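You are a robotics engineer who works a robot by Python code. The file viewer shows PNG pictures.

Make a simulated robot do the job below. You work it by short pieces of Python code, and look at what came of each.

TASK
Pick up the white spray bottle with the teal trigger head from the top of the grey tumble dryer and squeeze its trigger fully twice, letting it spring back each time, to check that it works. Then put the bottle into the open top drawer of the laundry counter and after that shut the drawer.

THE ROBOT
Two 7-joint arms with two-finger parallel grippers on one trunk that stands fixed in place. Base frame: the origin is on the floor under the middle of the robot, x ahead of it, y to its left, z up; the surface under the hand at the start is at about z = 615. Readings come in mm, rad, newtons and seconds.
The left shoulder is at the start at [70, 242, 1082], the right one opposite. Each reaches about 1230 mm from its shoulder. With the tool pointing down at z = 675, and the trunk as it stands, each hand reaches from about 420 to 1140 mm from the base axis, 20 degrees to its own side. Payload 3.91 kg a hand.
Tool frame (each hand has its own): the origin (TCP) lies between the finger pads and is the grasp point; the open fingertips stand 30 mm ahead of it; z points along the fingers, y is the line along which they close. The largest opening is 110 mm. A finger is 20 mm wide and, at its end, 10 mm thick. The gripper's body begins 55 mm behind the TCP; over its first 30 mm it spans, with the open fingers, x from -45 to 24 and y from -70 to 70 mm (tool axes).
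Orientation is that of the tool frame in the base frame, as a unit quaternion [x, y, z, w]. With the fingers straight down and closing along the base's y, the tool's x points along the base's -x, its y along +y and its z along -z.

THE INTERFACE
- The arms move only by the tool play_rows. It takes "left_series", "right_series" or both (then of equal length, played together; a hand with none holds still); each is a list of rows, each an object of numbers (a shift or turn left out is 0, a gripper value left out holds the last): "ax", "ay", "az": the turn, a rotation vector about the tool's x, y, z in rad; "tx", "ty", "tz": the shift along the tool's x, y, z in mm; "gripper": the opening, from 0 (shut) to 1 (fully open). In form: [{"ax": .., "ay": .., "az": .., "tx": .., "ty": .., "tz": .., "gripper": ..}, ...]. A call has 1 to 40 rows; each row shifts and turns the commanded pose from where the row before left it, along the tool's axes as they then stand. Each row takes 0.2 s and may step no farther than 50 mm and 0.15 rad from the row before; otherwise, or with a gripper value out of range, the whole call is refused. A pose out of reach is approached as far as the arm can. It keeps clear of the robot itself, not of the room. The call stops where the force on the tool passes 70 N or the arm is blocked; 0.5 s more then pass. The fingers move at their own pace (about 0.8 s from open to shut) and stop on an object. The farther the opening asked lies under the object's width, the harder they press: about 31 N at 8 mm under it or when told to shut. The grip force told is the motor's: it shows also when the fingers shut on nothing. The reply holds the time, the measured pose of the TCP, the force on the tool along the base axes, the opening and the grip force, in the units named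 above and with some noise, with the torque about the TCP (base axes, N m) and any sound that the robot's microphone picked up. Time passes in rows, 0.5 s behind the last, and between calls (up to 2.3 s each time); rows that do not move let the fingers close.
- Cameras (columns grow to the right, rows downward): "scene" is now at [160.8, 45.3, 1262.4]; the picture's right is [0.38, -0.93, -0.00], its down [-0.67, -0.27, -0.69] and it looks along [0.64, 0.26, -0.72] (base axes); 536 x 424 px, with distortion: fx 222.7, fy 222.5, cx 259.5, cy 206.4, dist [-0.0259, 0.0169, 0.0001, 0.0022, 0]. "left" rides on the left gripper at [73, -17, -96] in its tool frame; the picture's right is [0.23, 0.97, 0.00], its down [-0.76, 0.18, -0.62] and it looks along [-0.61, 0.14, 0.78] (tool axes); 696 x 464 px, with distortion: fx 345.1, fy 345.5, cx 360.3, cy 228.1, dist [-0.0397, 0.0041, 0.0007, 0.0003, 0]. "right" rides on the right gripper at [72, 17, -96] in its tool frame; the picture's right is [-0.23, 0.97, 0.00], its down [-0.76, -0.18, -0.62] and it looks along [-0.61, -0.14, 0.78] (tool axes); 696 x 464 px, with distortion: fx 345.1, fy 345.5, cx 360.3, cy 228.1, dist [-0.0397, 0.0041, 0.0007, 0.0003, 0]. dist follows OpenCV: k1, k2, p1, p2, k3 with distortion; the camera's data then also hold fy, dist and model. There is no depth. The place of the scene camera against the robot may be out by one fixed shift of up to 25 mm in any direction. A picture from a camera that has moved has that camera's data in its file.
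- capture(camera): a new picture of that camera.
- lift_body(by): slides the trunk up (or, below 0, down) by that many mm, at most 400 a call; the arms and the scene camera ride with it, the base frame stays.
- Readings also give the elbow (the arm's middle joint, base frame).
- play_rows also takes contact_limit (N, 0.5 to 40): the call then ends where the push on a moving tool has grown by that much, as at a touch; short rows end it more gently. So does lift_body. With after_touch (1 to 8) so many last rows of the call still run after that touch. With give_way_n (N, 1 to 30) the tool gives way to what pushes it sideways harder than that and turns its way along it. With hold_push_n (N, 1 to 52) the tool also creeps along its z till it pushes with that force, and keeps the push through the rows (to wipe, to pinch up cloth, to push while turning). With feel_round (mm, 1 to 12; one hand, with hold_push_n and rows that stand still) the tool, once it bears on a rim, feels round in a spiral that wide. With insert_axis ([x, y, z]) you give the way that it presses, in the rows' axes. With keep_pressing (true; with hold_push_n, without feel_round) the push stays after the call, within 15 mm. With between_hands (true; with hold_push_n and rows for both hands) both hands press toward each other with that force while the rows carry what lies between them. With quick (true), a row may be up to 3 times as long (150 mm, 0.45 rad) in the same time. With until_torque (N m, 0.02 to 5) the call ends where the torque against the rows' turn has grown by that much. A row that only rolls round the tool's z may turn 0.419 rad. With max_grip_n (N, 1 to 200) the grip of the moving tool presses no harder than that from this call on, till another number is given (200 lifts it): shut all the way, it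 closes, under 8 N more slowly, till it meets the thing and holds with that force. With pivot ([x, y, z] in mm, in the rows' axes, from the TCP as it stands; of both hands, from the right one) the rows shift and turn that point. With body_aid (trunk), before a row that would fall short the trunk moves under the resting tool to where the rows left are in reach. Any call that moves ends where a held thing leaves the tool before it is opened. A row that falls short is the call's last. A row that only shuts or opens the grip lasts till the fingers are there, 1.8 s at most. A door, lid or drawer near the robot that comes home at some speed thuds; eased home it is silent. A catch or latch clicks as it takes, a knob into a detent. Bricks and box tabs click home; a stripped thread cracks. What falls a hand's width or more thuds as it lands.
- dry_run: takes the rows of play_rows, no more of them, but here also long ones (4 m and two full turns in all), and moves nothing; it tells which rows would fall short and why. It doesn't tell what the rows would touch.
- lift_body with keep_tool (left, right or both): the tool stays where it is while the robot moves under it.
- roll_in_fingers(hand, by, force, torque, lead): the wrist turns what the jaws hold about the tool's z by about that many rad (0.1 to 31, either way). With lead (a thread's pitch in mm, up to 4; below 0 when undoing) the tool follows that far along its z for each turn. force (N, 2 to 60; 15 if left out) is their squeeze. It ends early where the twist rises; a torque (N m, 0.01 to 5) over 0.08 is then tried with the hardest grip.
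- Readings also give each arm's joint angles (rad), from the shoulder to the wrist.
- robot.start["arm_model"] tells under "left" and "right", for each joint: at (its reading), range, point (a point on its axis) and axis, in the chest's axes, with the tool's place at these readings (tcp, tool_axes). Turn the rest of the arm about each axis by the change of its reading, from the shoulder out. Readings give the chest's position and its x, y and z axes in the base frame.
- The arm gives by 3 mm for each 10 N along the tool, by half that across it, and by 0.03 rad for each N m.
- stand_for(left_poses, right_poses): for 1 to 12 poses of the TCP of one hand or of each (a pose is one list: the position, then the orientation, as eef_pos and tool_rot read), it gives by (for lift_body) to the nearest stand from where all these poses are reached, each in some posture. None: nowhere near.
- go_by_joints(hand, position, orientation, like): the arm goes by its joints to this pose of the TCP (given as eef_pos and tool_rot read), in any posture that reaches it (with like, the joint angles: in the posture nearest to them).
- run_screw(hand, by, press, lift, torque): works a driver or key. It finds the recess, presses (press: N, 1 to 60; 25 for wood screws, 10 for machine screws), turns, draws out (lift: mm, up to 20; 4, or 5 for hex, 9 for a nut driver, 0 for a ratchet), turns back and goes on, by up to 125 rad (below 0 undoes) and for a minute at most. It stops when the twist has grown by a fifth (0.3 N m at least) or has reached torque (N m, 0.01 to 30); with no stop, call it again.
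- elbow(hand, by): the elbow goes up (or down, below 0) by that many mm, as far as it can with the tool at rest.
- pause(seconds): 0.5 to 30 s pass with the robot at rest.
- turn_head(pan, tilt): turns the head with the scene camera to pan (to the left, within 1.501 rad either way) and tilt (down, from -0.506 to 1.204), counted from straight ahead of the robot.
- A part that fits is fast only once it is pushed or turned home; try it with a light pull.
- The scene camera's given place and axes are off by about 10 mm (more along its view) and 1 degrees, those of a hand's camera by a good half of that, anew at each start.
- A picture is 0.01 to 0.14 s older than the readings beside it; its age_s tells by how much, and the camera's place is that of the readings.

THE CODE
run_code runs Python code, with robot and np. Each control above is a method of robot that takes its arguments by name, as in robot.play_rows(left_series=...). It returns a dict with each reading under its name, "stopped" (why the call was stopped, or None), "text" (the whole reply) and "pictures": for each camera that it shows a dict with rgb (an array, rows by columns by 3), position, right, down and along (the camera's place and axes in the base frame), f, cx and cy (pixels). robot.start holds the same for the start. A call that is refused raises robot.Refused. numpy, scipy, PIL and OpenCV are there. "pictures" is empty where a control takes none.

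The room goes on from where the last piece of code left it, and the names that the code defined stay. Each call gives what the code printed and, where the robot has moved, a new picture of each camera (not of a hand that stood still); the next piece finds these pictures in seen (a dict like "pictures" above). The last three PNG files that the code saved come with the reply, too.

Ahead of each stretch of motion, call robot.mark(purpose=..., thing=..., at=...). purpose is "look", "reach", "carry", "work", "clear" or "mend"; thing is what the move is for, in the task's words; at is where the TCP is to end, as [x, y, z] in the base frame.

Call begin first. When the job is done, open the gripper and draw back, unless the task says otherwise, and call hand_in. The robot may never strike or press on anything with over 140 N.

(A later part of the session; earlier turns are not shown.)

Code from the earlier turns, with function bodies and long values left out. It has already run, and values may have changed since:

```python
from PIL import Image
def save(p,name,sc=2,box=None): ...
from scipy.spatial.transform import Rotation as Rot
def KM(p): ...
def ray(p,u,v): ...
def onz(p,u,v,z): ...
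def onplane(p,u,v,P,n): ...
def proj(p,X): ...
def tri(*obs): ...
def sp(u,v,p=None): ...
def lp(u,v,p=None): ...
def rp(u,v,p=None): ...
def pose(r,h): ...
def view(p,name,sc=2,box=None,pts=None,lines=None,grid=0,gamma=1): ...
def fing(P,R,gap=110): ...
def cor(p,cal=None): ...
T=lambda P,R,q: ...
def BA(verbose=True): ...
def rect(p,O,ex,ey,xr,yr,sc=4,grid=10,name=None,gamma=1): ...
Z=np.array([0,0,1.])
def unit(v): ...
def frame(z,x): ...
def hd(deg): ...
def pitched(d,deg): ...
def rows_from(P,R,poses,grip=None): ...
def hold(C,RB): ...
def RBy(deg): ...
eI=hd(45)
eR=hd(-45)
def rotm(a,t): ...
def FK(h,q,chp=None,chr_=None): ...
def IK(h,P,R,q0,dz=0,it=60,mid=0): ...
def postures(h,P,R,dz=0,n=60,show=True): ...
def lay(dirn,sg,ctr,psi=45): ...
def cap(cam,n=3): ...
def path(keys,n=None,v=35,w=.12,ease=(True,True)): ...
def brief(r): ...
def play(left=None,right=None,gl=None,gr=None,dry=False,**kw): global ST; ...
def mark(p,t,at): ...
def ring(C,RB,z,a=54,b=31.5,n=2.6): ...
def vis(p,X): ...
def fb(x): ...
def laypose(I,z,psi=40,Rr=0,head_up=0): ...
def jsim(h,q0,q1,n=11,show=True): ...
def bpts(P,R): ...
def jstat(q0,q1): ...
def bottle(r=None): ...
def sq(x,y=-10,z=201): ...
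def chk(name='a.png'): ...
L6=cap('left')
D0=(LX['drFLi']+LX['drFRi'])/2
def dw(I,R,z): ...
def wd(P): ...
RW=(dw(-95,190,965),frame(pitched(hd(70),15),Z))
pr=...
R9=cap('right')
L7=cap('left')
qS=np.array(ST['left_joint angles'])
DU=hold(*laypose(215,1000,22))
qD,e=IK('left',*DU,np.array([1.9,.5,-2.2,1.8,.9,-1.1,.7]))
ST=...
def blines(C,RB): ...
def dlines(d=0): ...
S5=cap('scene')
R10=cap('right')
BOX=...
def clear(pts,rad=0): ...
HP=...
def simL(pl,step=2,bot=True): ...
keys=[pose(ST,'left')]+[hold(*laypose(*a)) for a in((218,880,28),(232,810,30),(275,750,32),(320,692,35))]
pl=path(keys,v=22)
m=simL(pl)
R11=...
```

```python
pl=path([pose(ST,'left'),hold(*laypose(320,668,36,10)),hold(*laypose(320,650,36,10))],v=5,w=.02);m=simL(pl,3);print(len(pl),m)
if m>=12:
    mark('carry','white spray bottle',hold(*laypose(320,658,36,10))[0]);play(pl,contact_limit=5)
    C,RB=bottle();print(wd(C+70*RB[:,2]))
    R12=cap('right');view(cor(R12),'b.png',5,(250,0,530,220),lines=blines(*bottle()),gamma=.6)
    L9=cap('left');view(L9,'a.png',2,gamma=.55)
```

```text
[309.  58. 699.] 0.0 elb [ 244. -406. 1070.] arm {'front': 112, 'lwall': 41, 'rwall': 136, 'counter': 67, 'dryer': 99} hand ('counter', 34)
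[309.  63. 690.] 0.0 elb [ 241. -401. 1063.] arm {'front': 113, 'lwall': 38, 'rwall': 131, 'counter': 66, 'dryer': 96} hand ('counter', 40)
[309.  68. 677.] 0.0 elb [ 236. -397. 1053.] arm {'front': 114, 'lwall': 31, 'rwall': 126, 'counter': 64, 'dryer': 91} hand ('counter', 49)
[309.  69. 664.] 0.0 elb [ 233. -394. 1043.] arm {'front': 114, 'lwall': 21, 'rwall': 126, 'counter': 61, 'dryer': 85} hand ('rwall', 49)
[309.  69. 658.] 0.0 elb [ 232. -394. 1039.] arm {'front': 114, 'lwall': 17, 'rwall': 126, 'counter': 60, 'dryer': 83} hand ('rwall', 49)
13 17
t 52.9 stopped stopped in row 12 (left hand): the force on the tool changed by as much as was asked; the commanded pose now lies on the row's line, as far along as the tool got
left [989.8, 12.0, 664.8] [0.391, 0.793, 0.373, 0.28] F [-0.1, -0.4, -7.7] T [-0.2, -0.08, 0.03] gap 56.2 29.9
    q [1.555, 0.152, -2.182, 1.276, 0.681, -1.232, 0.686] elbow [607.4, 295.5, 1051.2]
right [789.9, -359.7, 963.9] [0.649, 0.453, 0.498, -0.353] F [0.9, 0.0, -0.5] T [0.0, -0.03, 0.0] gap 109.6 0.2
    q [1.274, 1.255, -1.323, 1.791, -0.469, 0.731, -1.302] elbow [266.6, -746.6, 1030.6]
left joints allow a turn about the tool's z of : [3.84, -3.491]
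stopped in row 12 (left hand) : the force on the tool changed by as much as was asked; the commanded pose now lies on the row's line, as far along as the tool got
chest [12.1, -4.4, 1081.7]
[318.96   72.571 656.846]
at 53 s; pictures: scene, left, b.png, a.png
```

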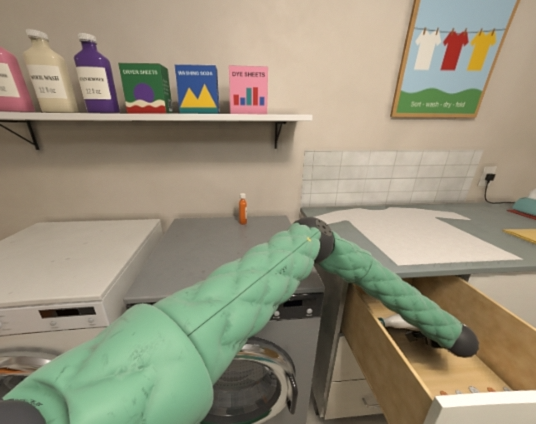

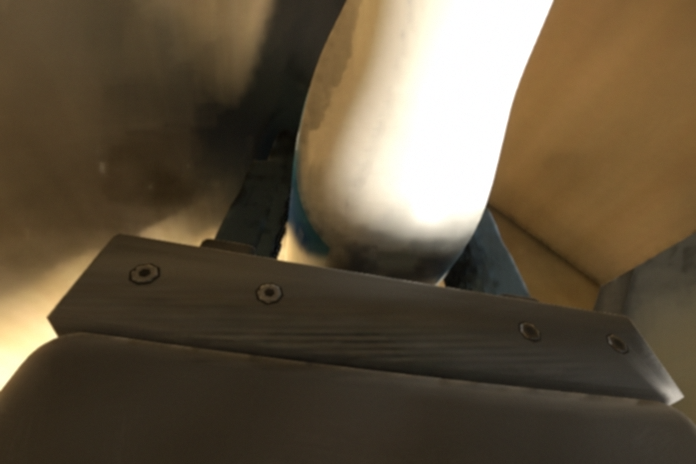

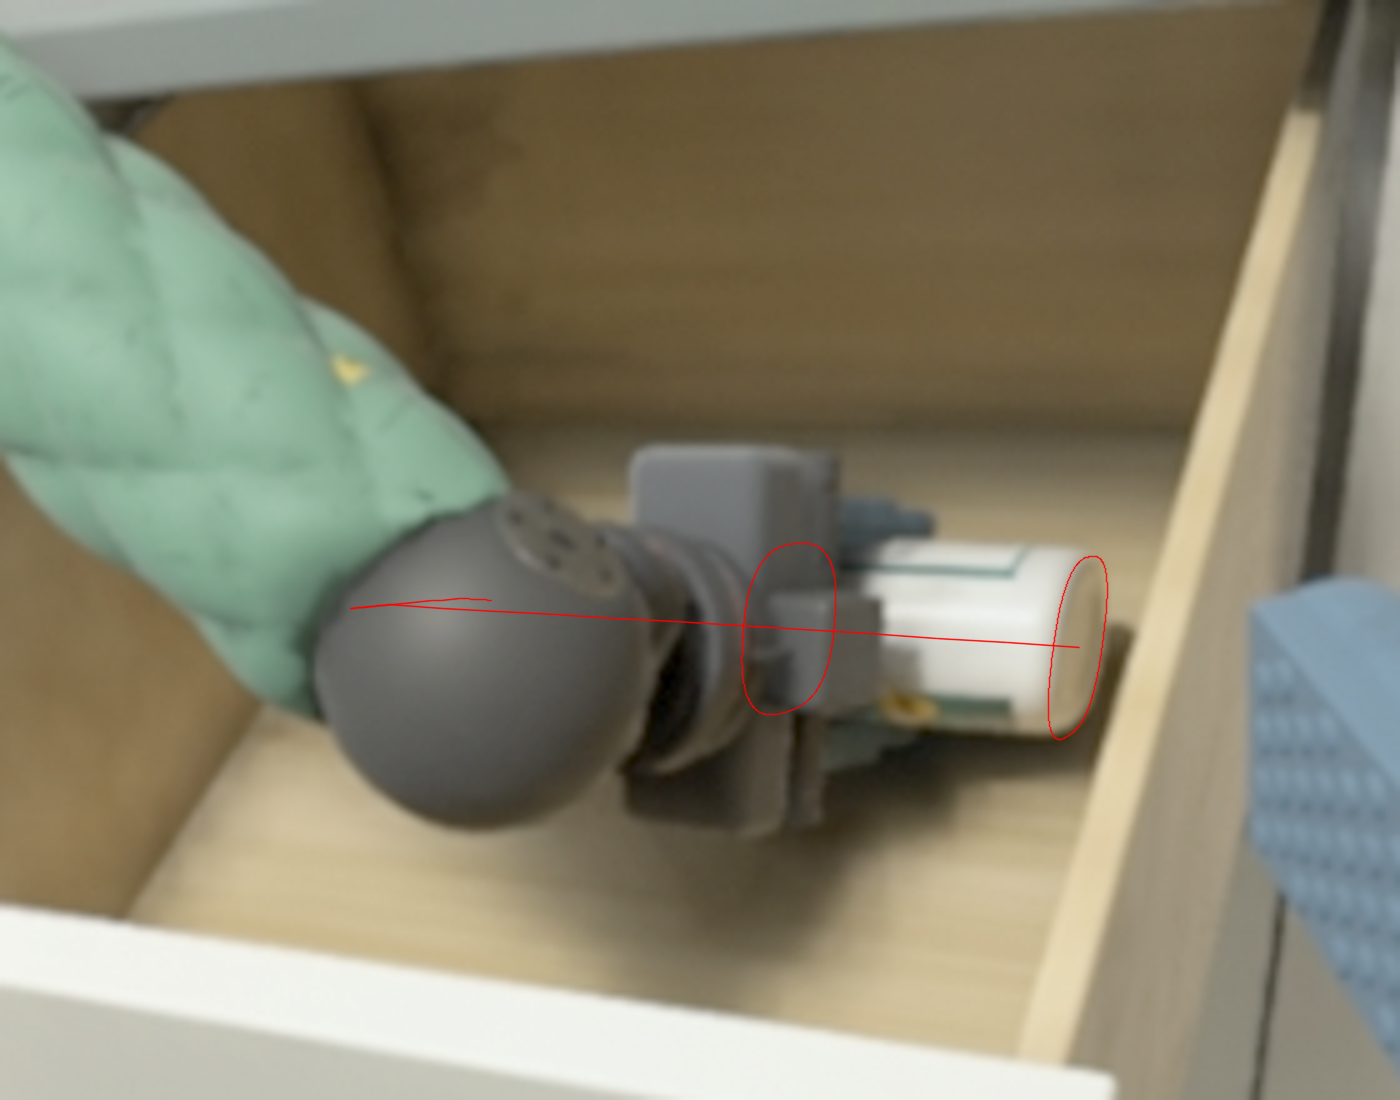

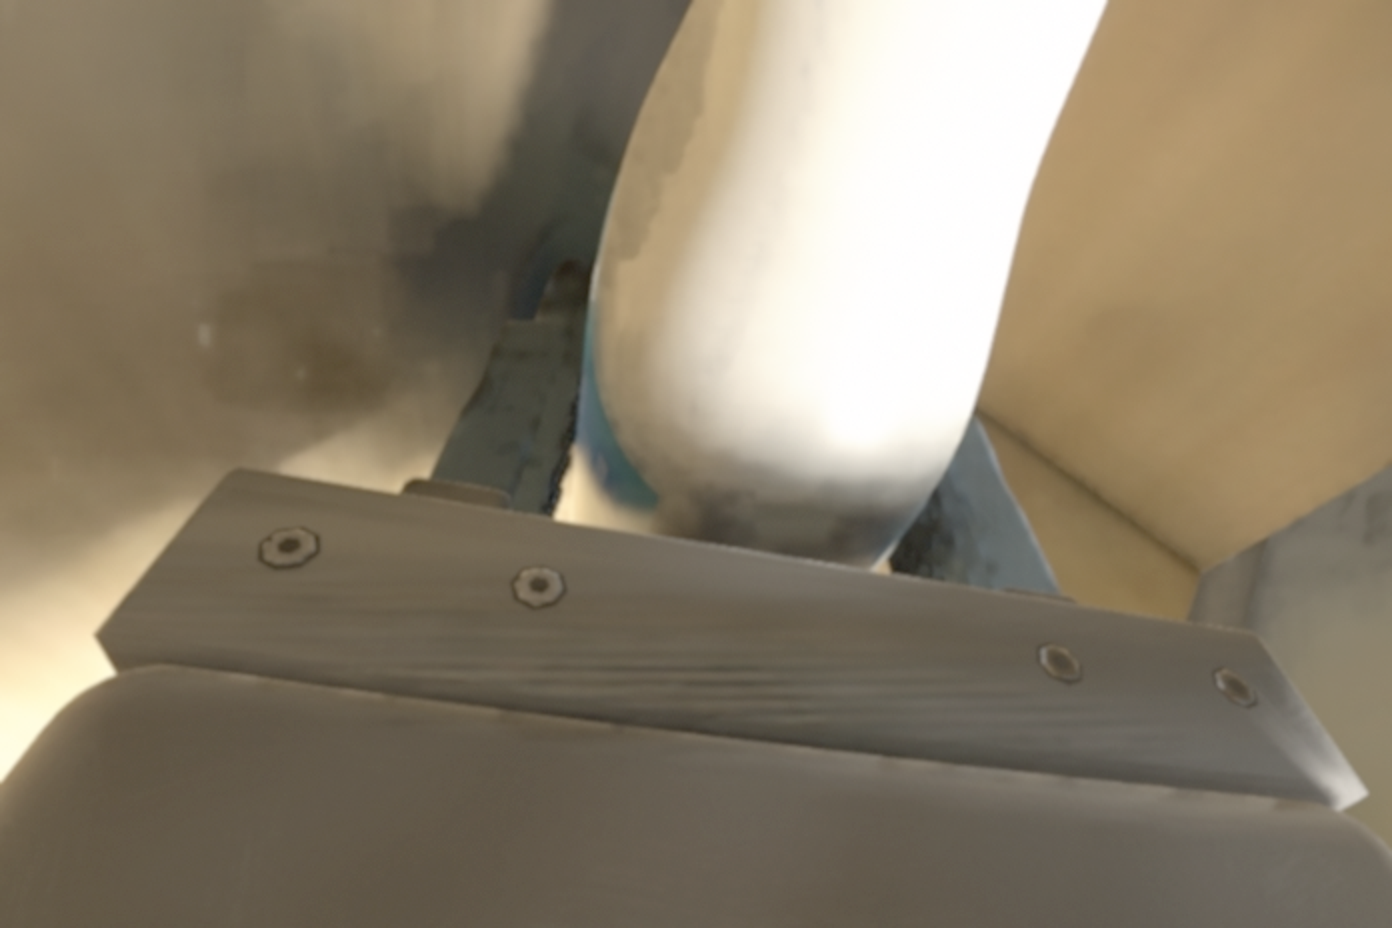

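```python
P0,R0_=pose(ST,'left');print('tool y',wd(D0+R0_[:,1]))
tip0=P0+R0_@np.array([0,-28,30.]);print(wd(tip0))
def tippose(back,up,dpsi,gap):
    R=Rot.from_rotvec(-eR*np.radians(dpsi)).as_matrix()@R0_
    return tip0-back*eI+up*Z-R@np.array([0,-max(gap,56)/2,30.]),R
print(tippose(0,0,10,56)[1][:,2],R0_[:,2])
seq=[(0,0,0,54),(0,0,0,60),(1,.5,0,66),(4,1,.5,72),(9,1.5,1,78),(15,2,2,82),(22,2,3,82),(29,2,4,82),(35,2,5,82),(40,2,6,82)]
pl=[tippose(*a) for a in seq];m=simL(pl,3,False)
if m>=12:
    mark('clear','white spray bottle',pl[-1][0]);play(pl,gl=[a[3]/110 for a in seq])
    R13=cap('right');view(cor(R13),'b.png',5,(250,0,530,220),lines=blines(C,RB),gamma=.6)
    L9=cap('left');view(L9,'a.png',2,gamma=.55)
```

```text
tool y [ 0.585 -0.003  0.811]
[315.066  76.986 625.15 ]
[ 0.659  0.295 -0.692] [ 0.736  0.373 -0.565]
[308.  69. 665.] 0.2 elb [ 233. -394. 1043.] arm {'front': 112, 'lwall': 21, 'rwall': 125, 'counter': 62, 'dryer': 86} hand ('counter', 60)
[309.  69. 672.] 0.0 elb [ 235. -396. 1048.] arm {'front': 114, 'lwall': 27, 'rwall': 125, 'counter': 62, 'dryer': 89} hand ('counter', 53)
[296.  69. 677.] 0.1 elb [ 238. -399. 1053.] arm {'front': 106, 'lwall': 34, 'rwall': 125, 'counter': 68, 'dryer': 94} hand ('counter', 53)
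[281.  69. 677.] 0.0 elb [ 239. -400. 1053.] arm {'front': 97, 'lwall': 38, 'rwall': 125, 'counter': 73, 'dryer': 97} hand ('counter', 59)
t 55.4 stopped None
left [971.5, -8.0, 677.3] [0.395, 0.817, 0.327, 0.265] F [0.5, -1.0, -3.1] T [-0.03, -0.04, 0.01] gap 81.7 1.6
    q [1.562, 0.176, -2.121, 1.326, 0.752, -1.22, 0.656] elbow [605.1, 304.7, 1060.8]
right [789.5, -359.8, 964.3] [0.65, 0.453, 0.499, -0.352] F [-0.4, 0.1, -0.2] T [-0.03, 0.01, -0.01] gap 109.6 0.0
    q [1.274, 1.255, -1.323, 1.789, -0.469, 0.731, -1.302] elbow [266.6, -746.6, 1030.6]
left joints allow a turn about the tool's z of : [3.84, -3.491]
chest [10.4, -4.3, 1081.4]
at 55 s; pictures: scene, left, b.png, a.png
```

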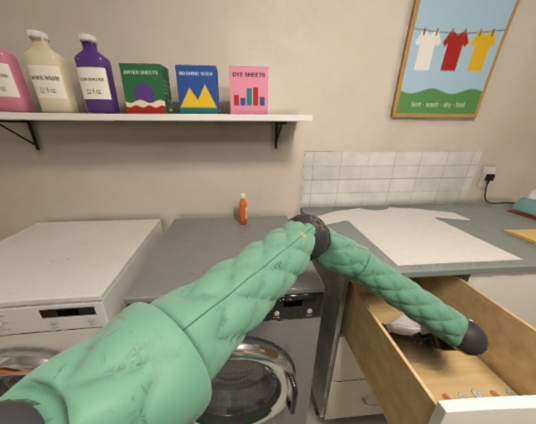

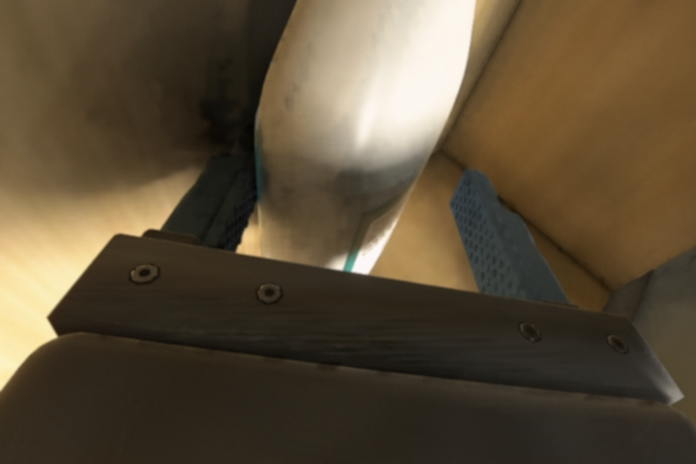

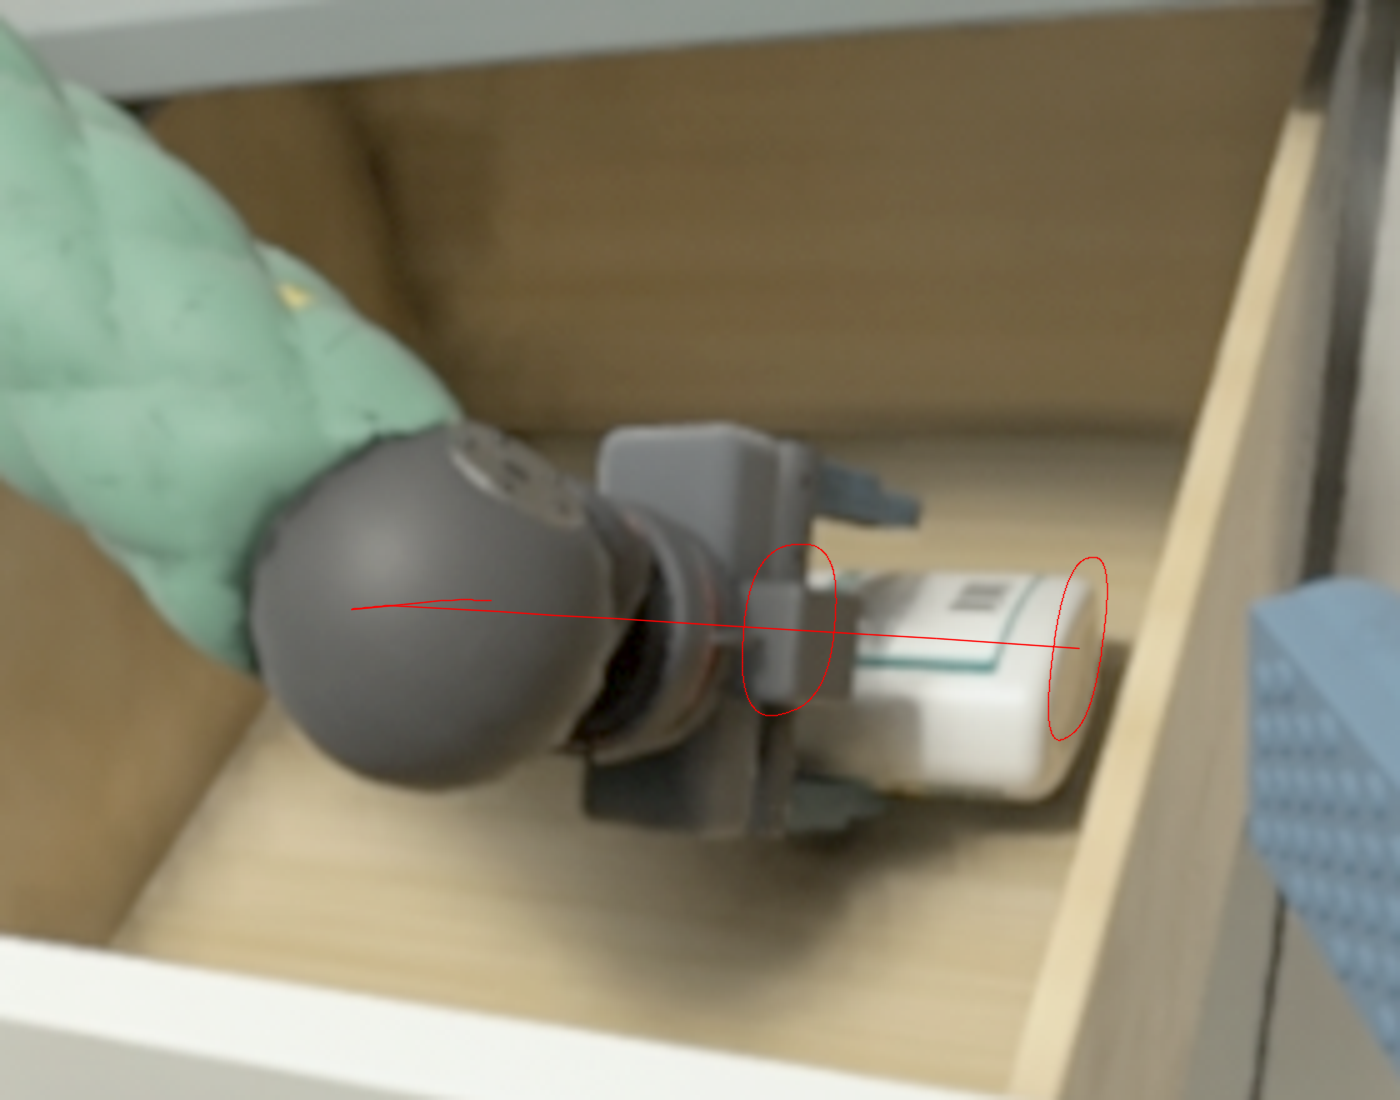

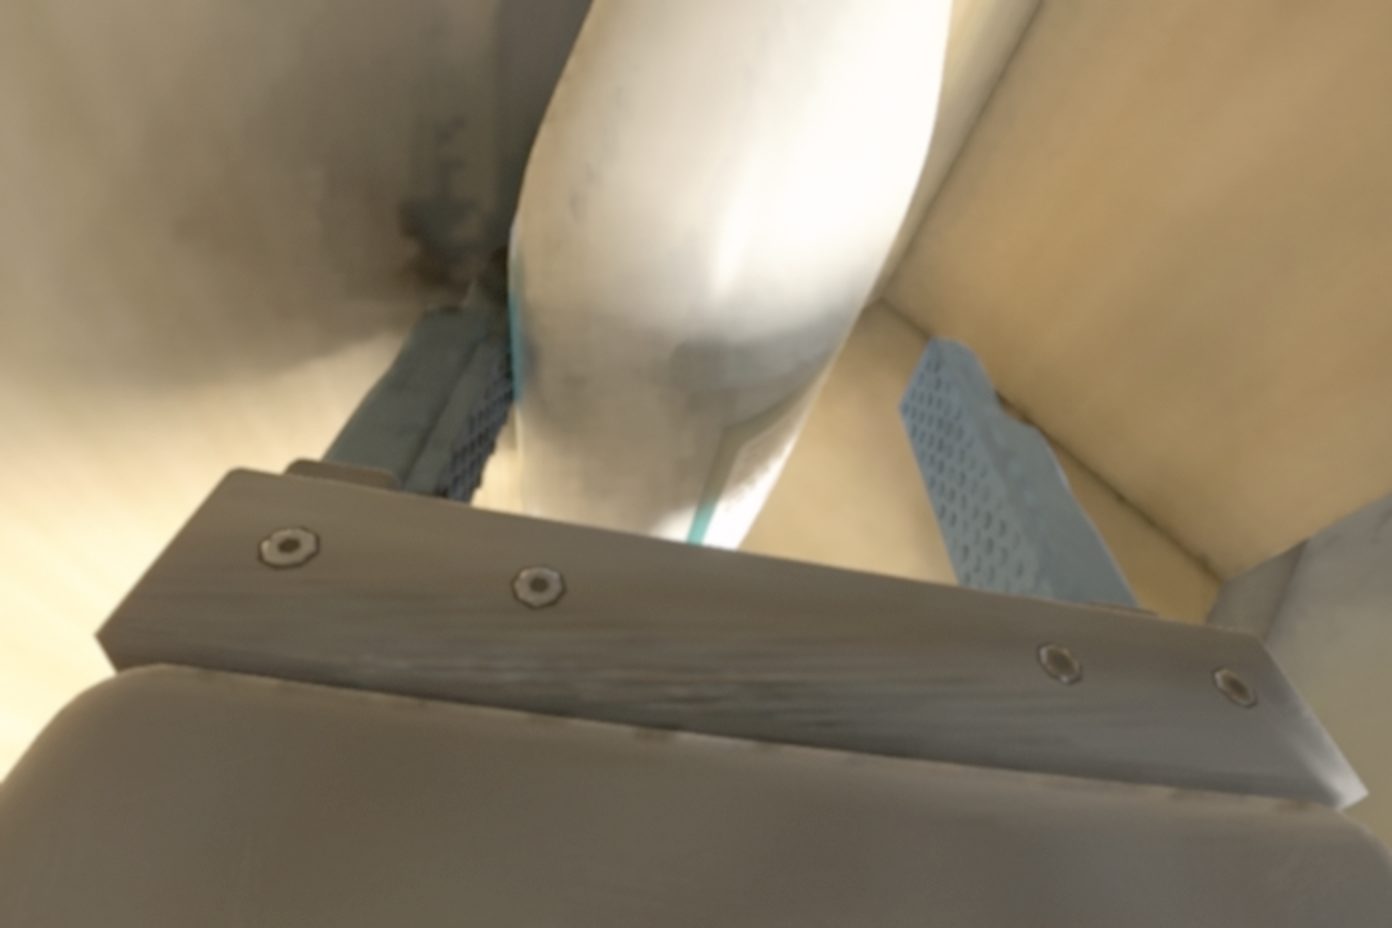

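```python
def frontI(p):
    im=rect(cor(p),dw(0,0,851),eR,eI,(-60,140),(-80,40),sc=4,grid=1000).astype(float).mean(2)
    pr_=np.median(im,1);g=np.diff(pr_);return 40-(np.argmax(g)+.5)/4
print([frontI(p) for p in(R9,R10,R11,R12,R13)])
seq=[(44,2,7.5,84),(50,2,9.5,86),(57,2,11.5,88),(64,2,13.5,88),(71,2.5,15.5,88),(78,3,17,88),(84,4,18,88),(88,6,18,88)]
pl=[tippose(*a) for a in seq];m=simL(pl,3,False)
if m>=12:
    mark('clear','white spray bottle',pl[-1][0]);play(pl,gl=[a[3]/110 for a in seq])
    R14=cap('right');view(cor(R14),'b.png',5,(250,0,530,220),lines=blines(C,RB),gamma=.6);print(frontI(R14))
    L10=cap('left');view(L10,'a.png',2,gamma=.55)
```

```text
[np.float64(-3.375), np.float64(-0.875), np.float64(-1.625), np.float64(-1.875), np.float64(-8.375)]
[279.  69. 678.] 0.3 elb [ 242. -404. 1050.] arm {'front': 98, 'lwall': 39, 'rwall': 125, 'counter': 71, 'dryer': 95} hand ('counter', 58)
[265.  69. 678.] 0.2 elb [ 248. -411. 1049.] arm {'front': 99, 'lwall': 44, 'rwall': 125, 'counter': 71, 'dryer': 94} hand ('counter', 59)
[249.  69. 679.] 0.0 elb [ 250. -415. 1048.] arm {'front': 94, 'lwall': 48, 'rwall': 125, 'counter': 73, 'dryer': 96} hand ('counter', 64)
[245.  69. 681.] 0.0 elb [ 250. -414. 1049.] arm {'front': 90, 'lwall': 50, 'rwall': 125, 'counter': 76, 'dryer': 98} hand ('counter', 66)
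t 57.3 stopped None
left [945.1, -31.8, 680.9] [0.398, 0.854, 0.24, 0.232] F [0.7, 0.4, 0.1] T [-0.03, 0.03, -0.01] gap 89.0 0.0
    q [1.557, 0.206, -2.042, 1.367, 0.901, -1.175, 0.604] elbow [605.4, 319.5, 1058.5]
right [789.6, -359.8, 964.1] [0.649, 0.454, 0.498, -0.353] F [1.0, -0.5, -0.6] T [0.01, 0.0, -0.01] gap 109.6 0.0
    q [1.274, 1.253, -1.323, 1.789, -0.469, 0.731, -1.3] elbow [265.6, -745.0, 1032.6]
left joints allow a turn about the tool's z of : [3.665, -3.491]
chest [10.1, -4.3, 1081.2]
-8.375
at 57 s; pictures: scene, left, b.png, a.png
```

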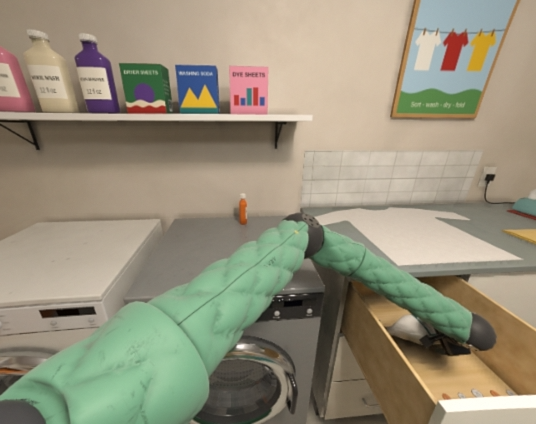

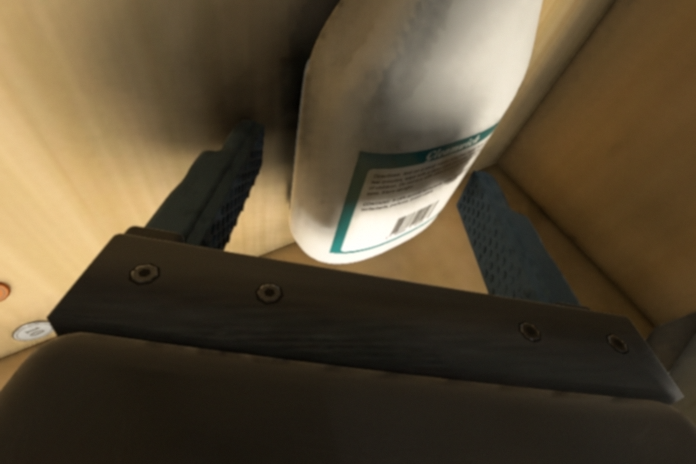

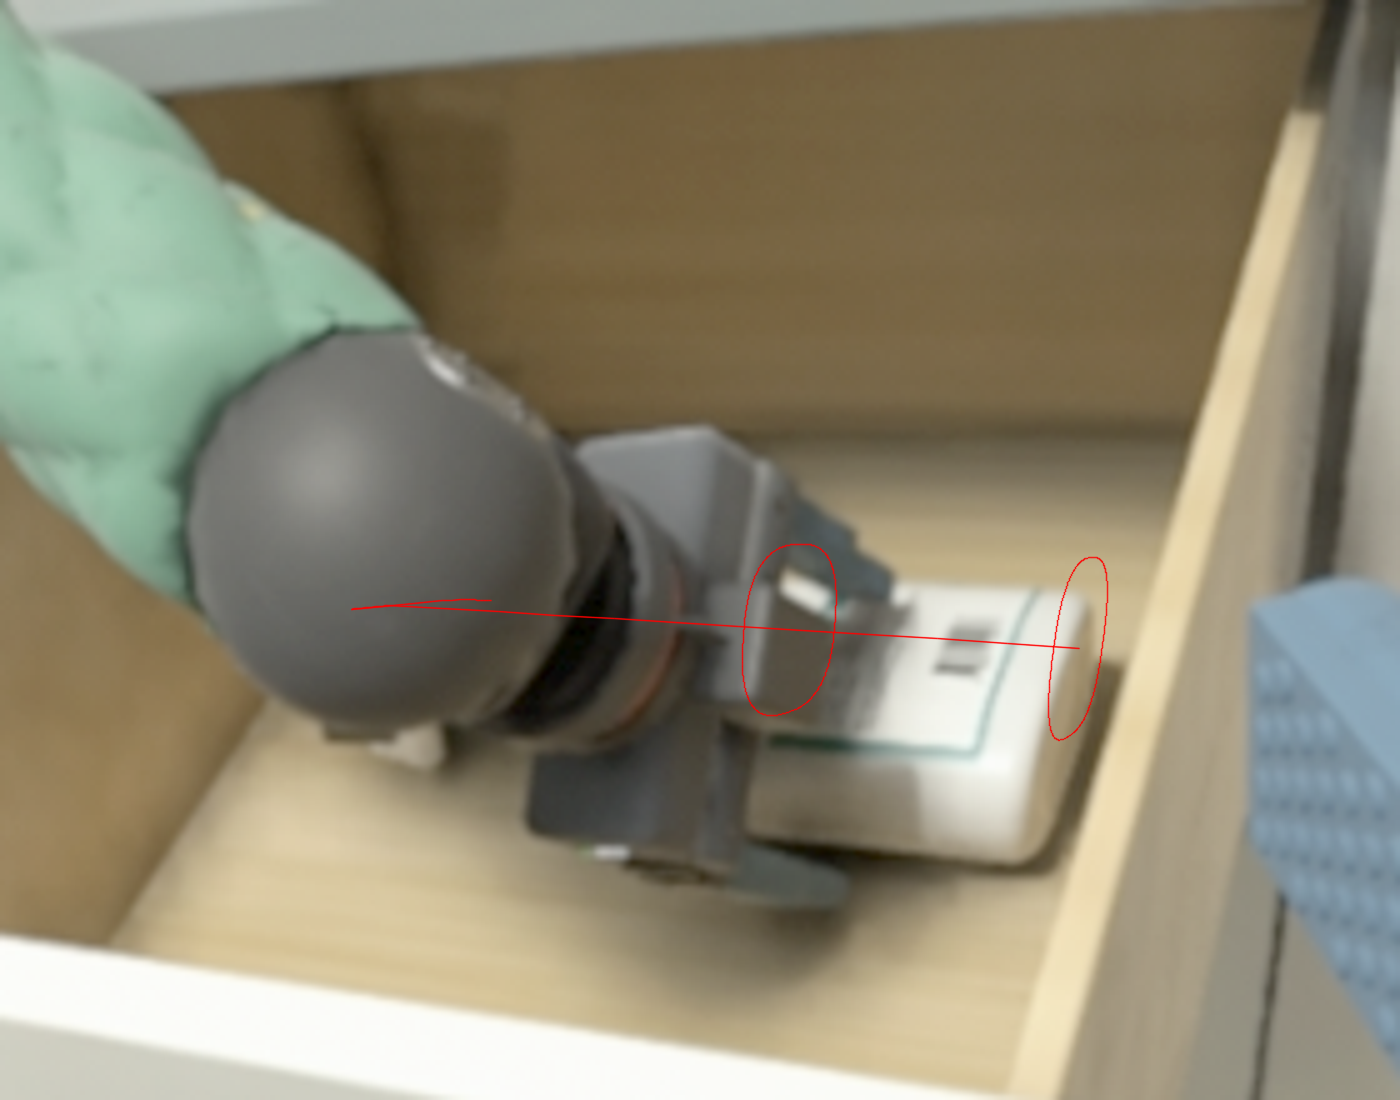

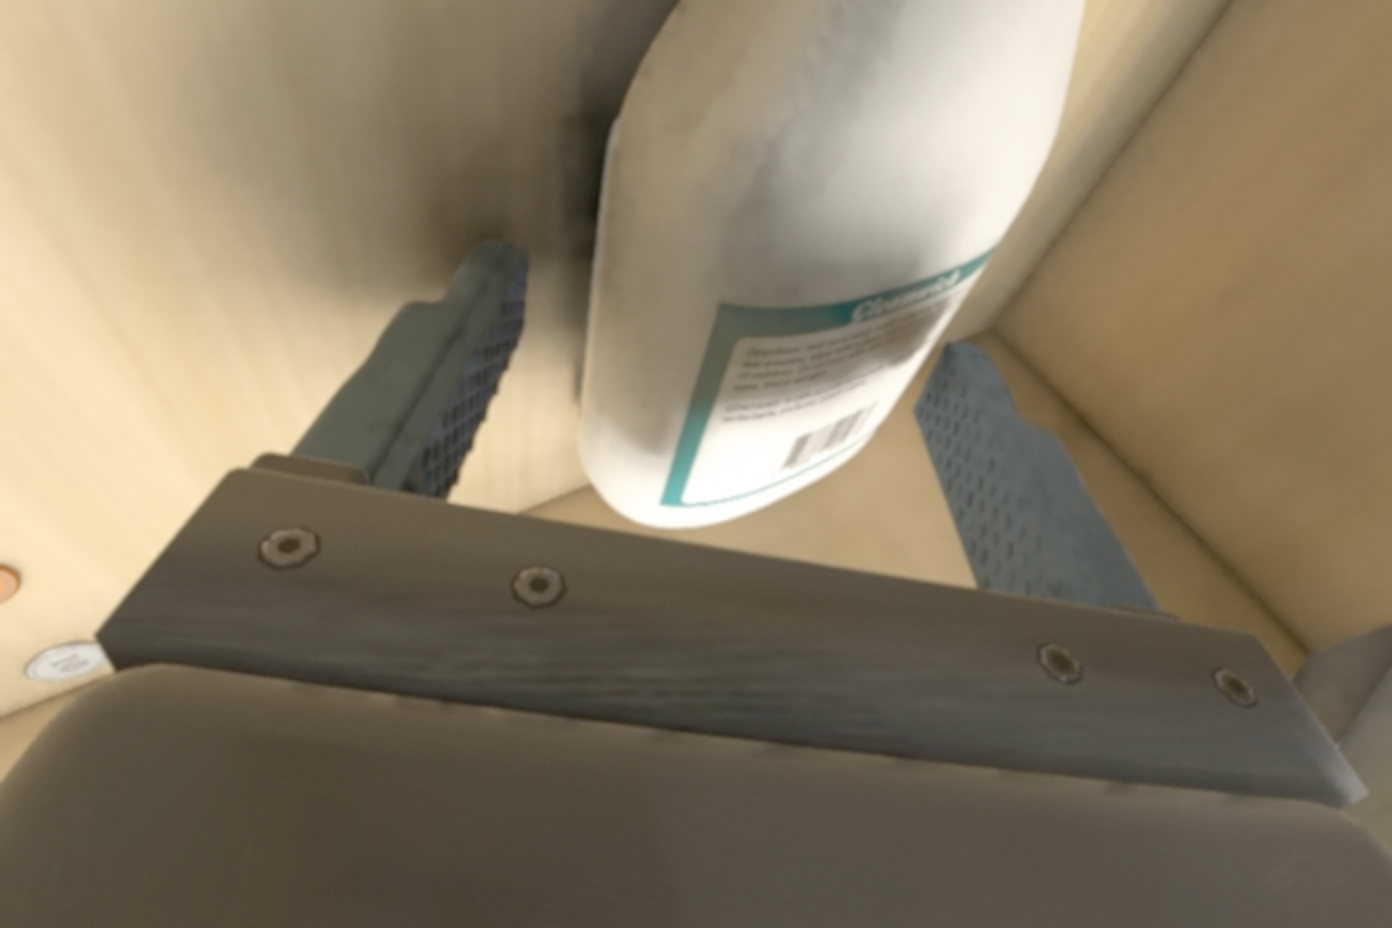

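```python
l0=pose(ST,'left');r0=pose(ST,'right')
Rup=Rot.from_rotvec(-eR*np.radians(12)).as_matrix()@l0[1]
pl=path([l0,(dw(222,69,730),l0[1]),(dw(195,60,860),l0[1]),(dw(195,-10,990),Rup),(dw(205,-190,1060),Rup)],v=30)
m=simL(pl,3,False);n=len(pl);print(n,m)
RPush=frame(pitched(eI,30),Z)
def push(I,z=790): return dw(I,0,z)-RPush@np.array([10,0,30.]),RPush
pr=[r0]*5+path([r0,(dw(-100,60,860),frame(pitched(hd(52),26),Z)),push(-42)],n-5)
if m>=20 and play(pl,pr,dry=True):
    mark('clear','white spray bottle',pl[-1][0]);play(pl,pr,gr=np.interp(np.arange(n),[5,n-4],[1,0]))
    S6=cap('scene');L11=cap('left');R15=cap('right')
    view(cor(S6),'a.png',5,(320,250,536,424),gamma=.8);view(cor(L11),'b.png',2,lines=dlines(-7));view(cor(R15),'c.png',2,lines=dlines(-7))
```

```text
[243.  69. 686.] 0.1 elb [ 250. -414. 1054.] arm {'front': 87, 'lwall': 54, 'rwall': 126, 'counter': 80, 'dryer': 102} hand ('counter', 66)
[217.  69. 742.] 0.0 elb [ 252. -416. 1089.] arm {'front': 68, 'lwall': 98, 'rwall': 138, 'counter': 116, 'dryer': 141} hand ('counter', 63)
[198.  66. 825.] 0.0 elb [ 256. -425. 1138.] arm {'front': 105, 'lwall': 163, 'rwall': 185, 'counter': 169, 'dryer': 196} hand ('counter', 58)
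[193.  44. 910.] 0.0 elb [ 270. -458. 1183.] arm {'front': 187, 'lwall': 232, 'rwall': 266, 'counter': 222, 'dryer': 246} hand ('counter', 69)
[195.  -2. 982.] 0.0 elb [ 294. -514. 1213.] arm {'front': 272, 'lwall': 293, 'rwall': 360, 'counter': 267, 'dryer': 289} hand ('counter', 112)
[ 198.  -71. 1027.] 0.0 elb [ 314. -580. 1237.] arm {'front': 318, 'lwall': 330, 'rwall': 439, 'counter': 304, 'dryer': 319} hand ('counter', 150)
[ 203. -154. 1052.] 0.0 elb [ 330. -659. 1247.] arm {'front': 343, 'lwall': 351, 'rwall': 514, 'counter': 331, 'dryer': 332} hand ('counter', 172)
[ 205. -190. 1060.] 0.0 elb [ 335. -694. 1248.] arm {'front': 352, 'lwall': 360, 'rwall': 545, 'counter': 342, 'dryer': 335} hand ('counter', 178)
22 54
every row is in reach
t 62.2 stopped None
left [734.2, 123.1, 1060.4] [0.394, 0.886, 0.145, 0.196] F [0.0, -0.3, -0.4] T [-0.01, -0.01, 0.0] gap 89.0 0.1
    q [2.0, 0.728, -1.772, 2.058, 1.393, -1.478, 0.492] elbow [461.3, 574.3, 1253.4]
right [672.3, -205.8, 795.5] [0.8, 0.333, 0.462, -0.191] F [0.9, 0.1, -0.1] T [-0.02, 0.01, 0.02] gap 0.0 23.8
    q [1.183, 1.204, -1.553, 2.244, -2.525, 0.431, 0.717] elbow [282.3, -734.2, 997.9]
left joints allow a turn about the tool's z of : [3.491, -2.618]
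right joints allow a turn about the tool's z of : [3.665, -4.189]
chest [8.2, -1.6, 1082.4]
at 62 s; pictures: scene, right, left, a.png, b.png, c.png
```

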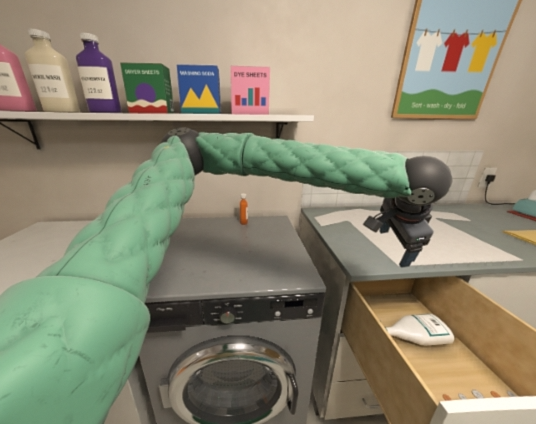

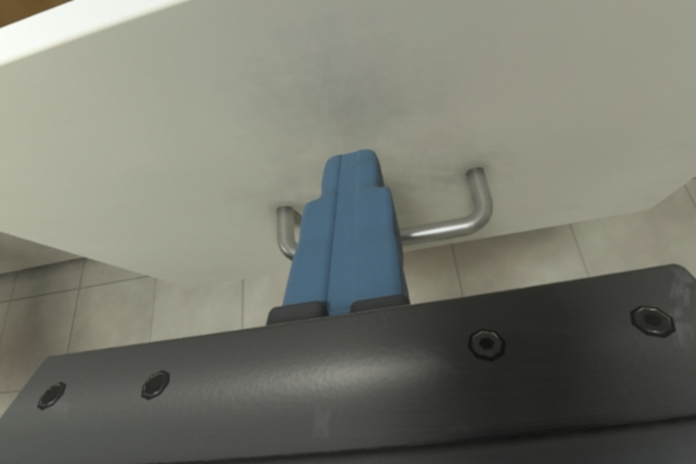

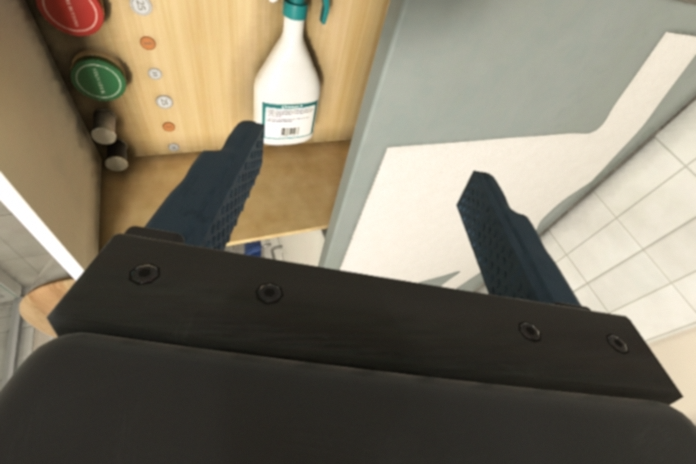

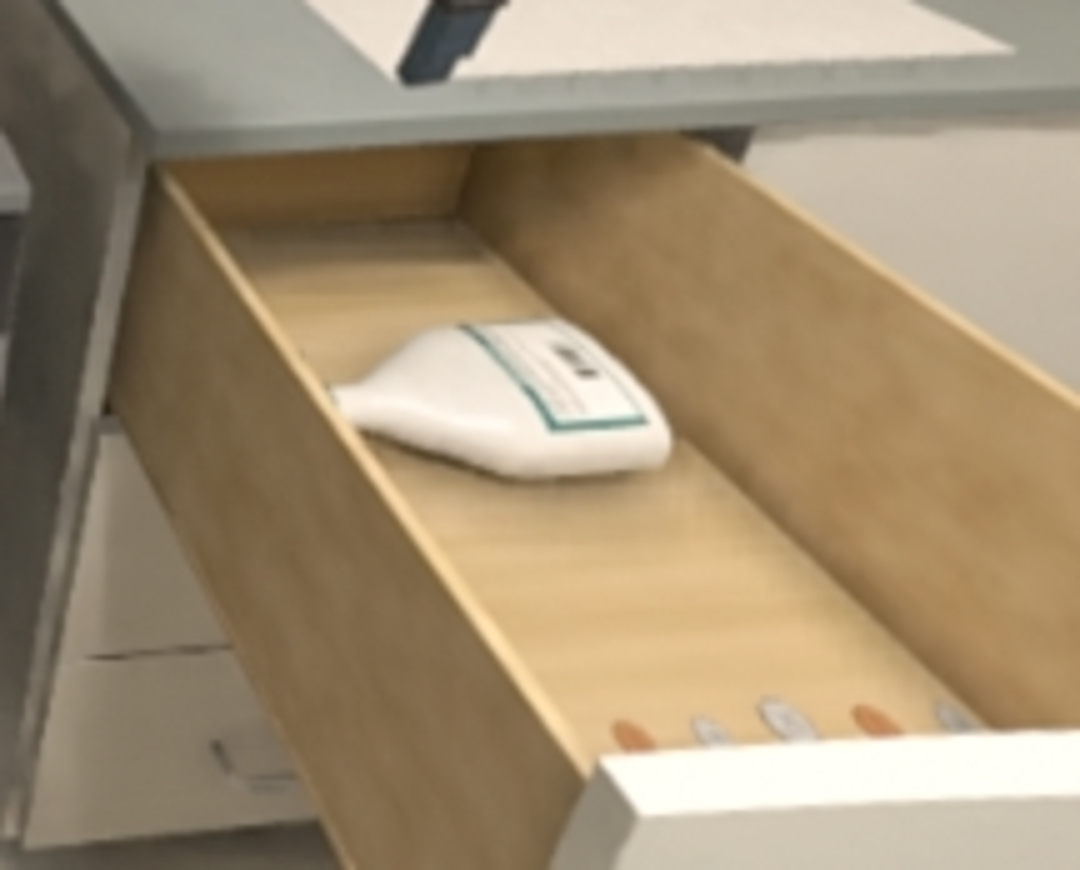

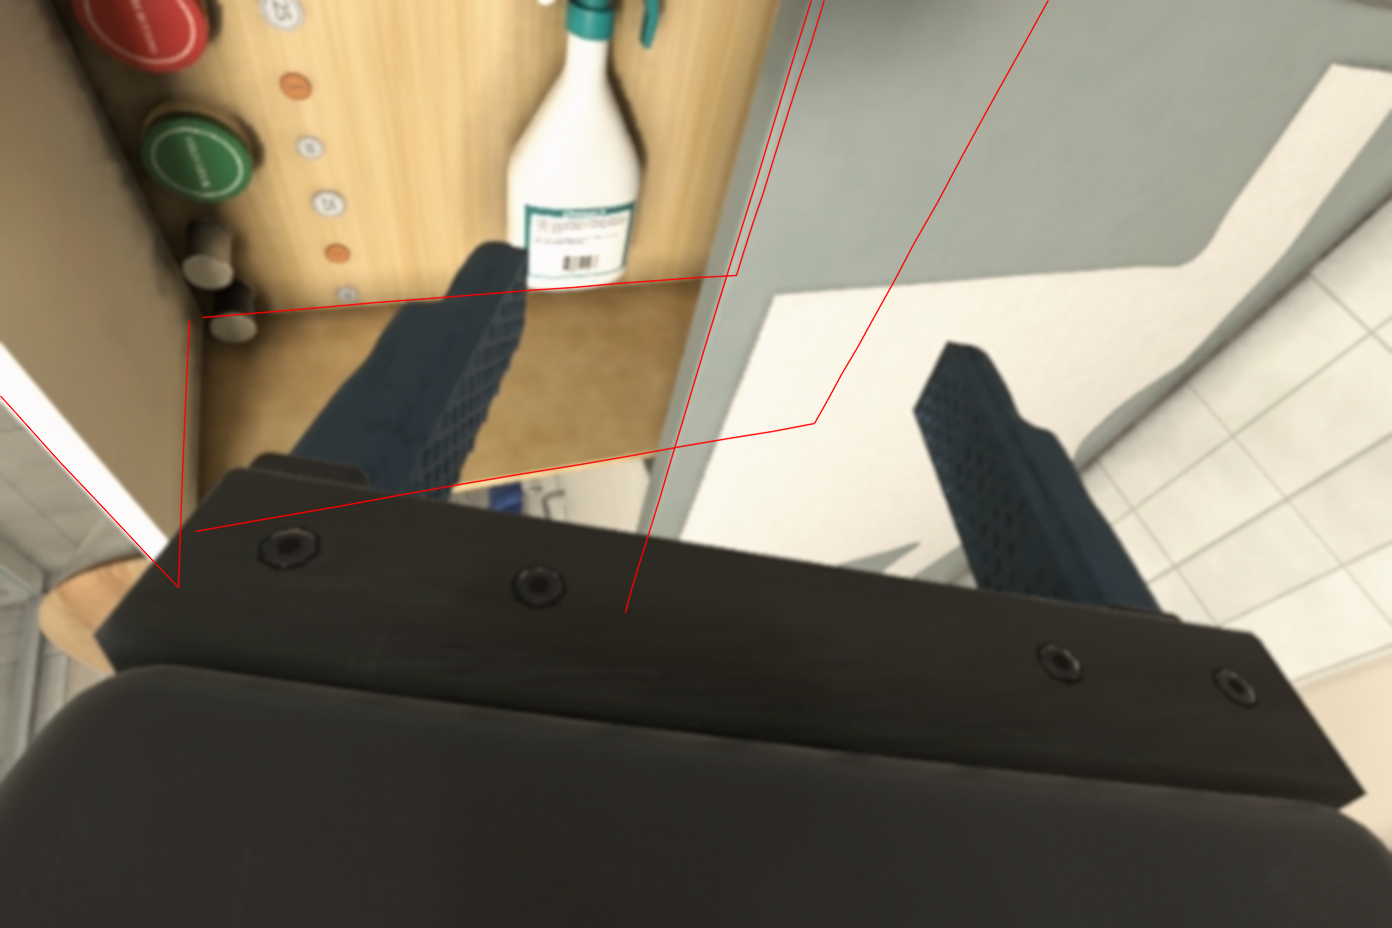

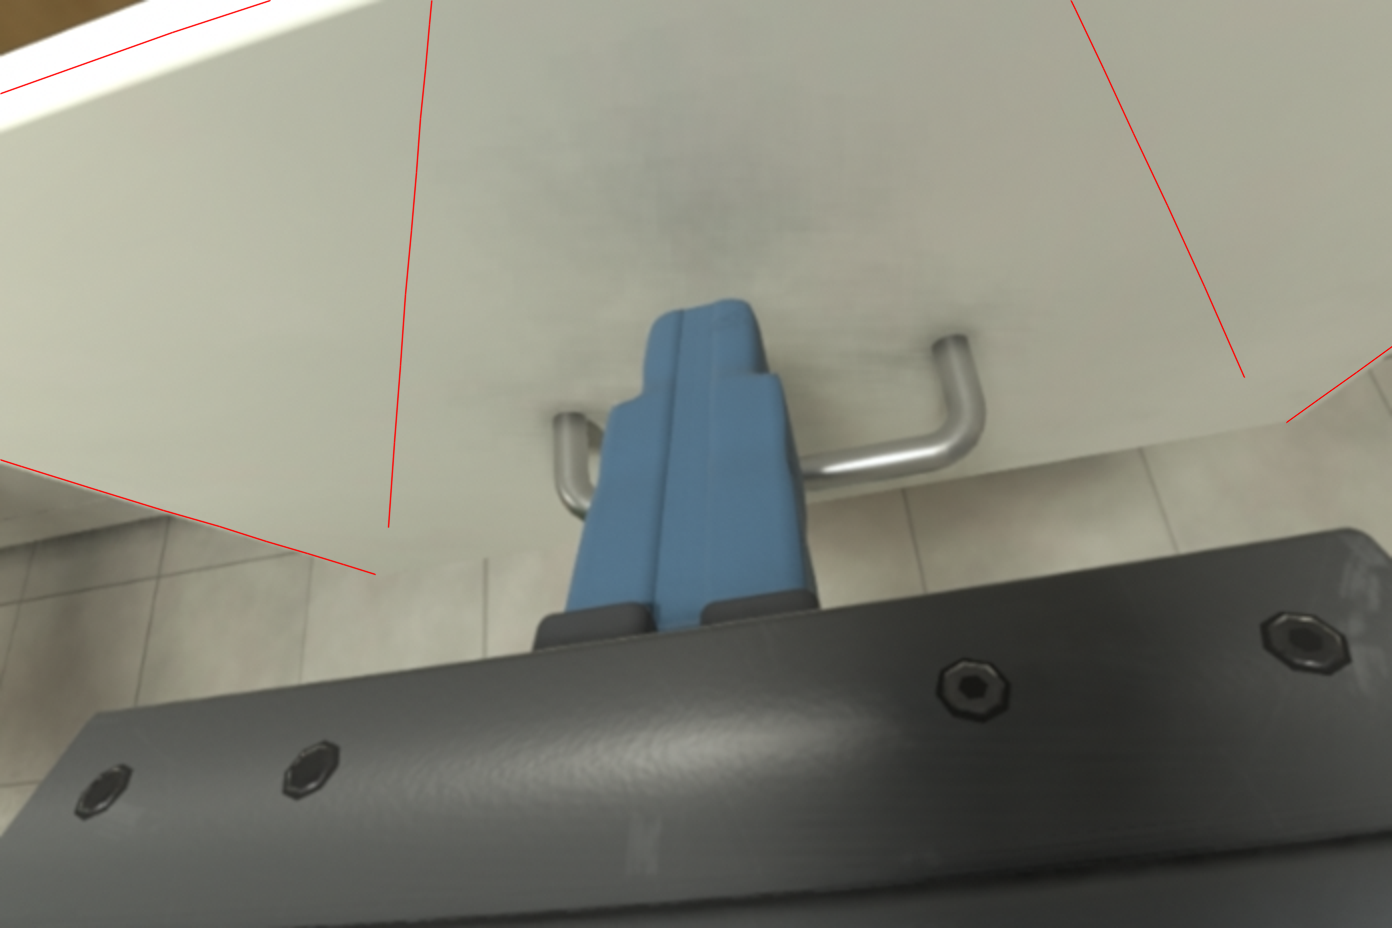

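```python
st=np.array([5,5,5,5,6,9,12,15]+[18]*13+[15,12,8,5],float);Is=-42+np.cumsum(st);print(Is[-1])
pr=[push(i) for i in Is]
if play(right=pr+[push(335)],dry=True):
    mark('work','top drawer of the laundry counter',push(327)[0]);play(right=pr)
    L12=cap('left');view(cor(L12),'b.png',2,gamma=.7)
```

```text
294.0
every row is in reach
t 67.5 stopped None
left [733.9, 125.1, 1059.0] [0.393, 0.887, 0.144, 0.195] F [-0.3, 0.0, 0.2] T [-0.02, -0.01, 0.0] gap 89.0 0.2
    q [2.002, 0.728, -1.77, 2.061, 1.395, -1.482, 0.494] elbow [461.3, 574.3, 1253.4]
right [909.9, 28.8, 797.2] [0.802, 0.328, 0.461, -0.193] F [-1.2, -0.9, 0.0] T [-0.01, 0.02, 0.02] gap 0.0 24.1
    q [1.318, 0.588, -1.564, 1.674, -2.395, 0.503, 0.698] elbow [522.4, -512.4, 964.2]
right joints allow a turn about the tool's z of : [3.491, -4.538]
chest [10.5, 0.8, 1081.8]
at 67 s; pictures: scene, right, b.png
```

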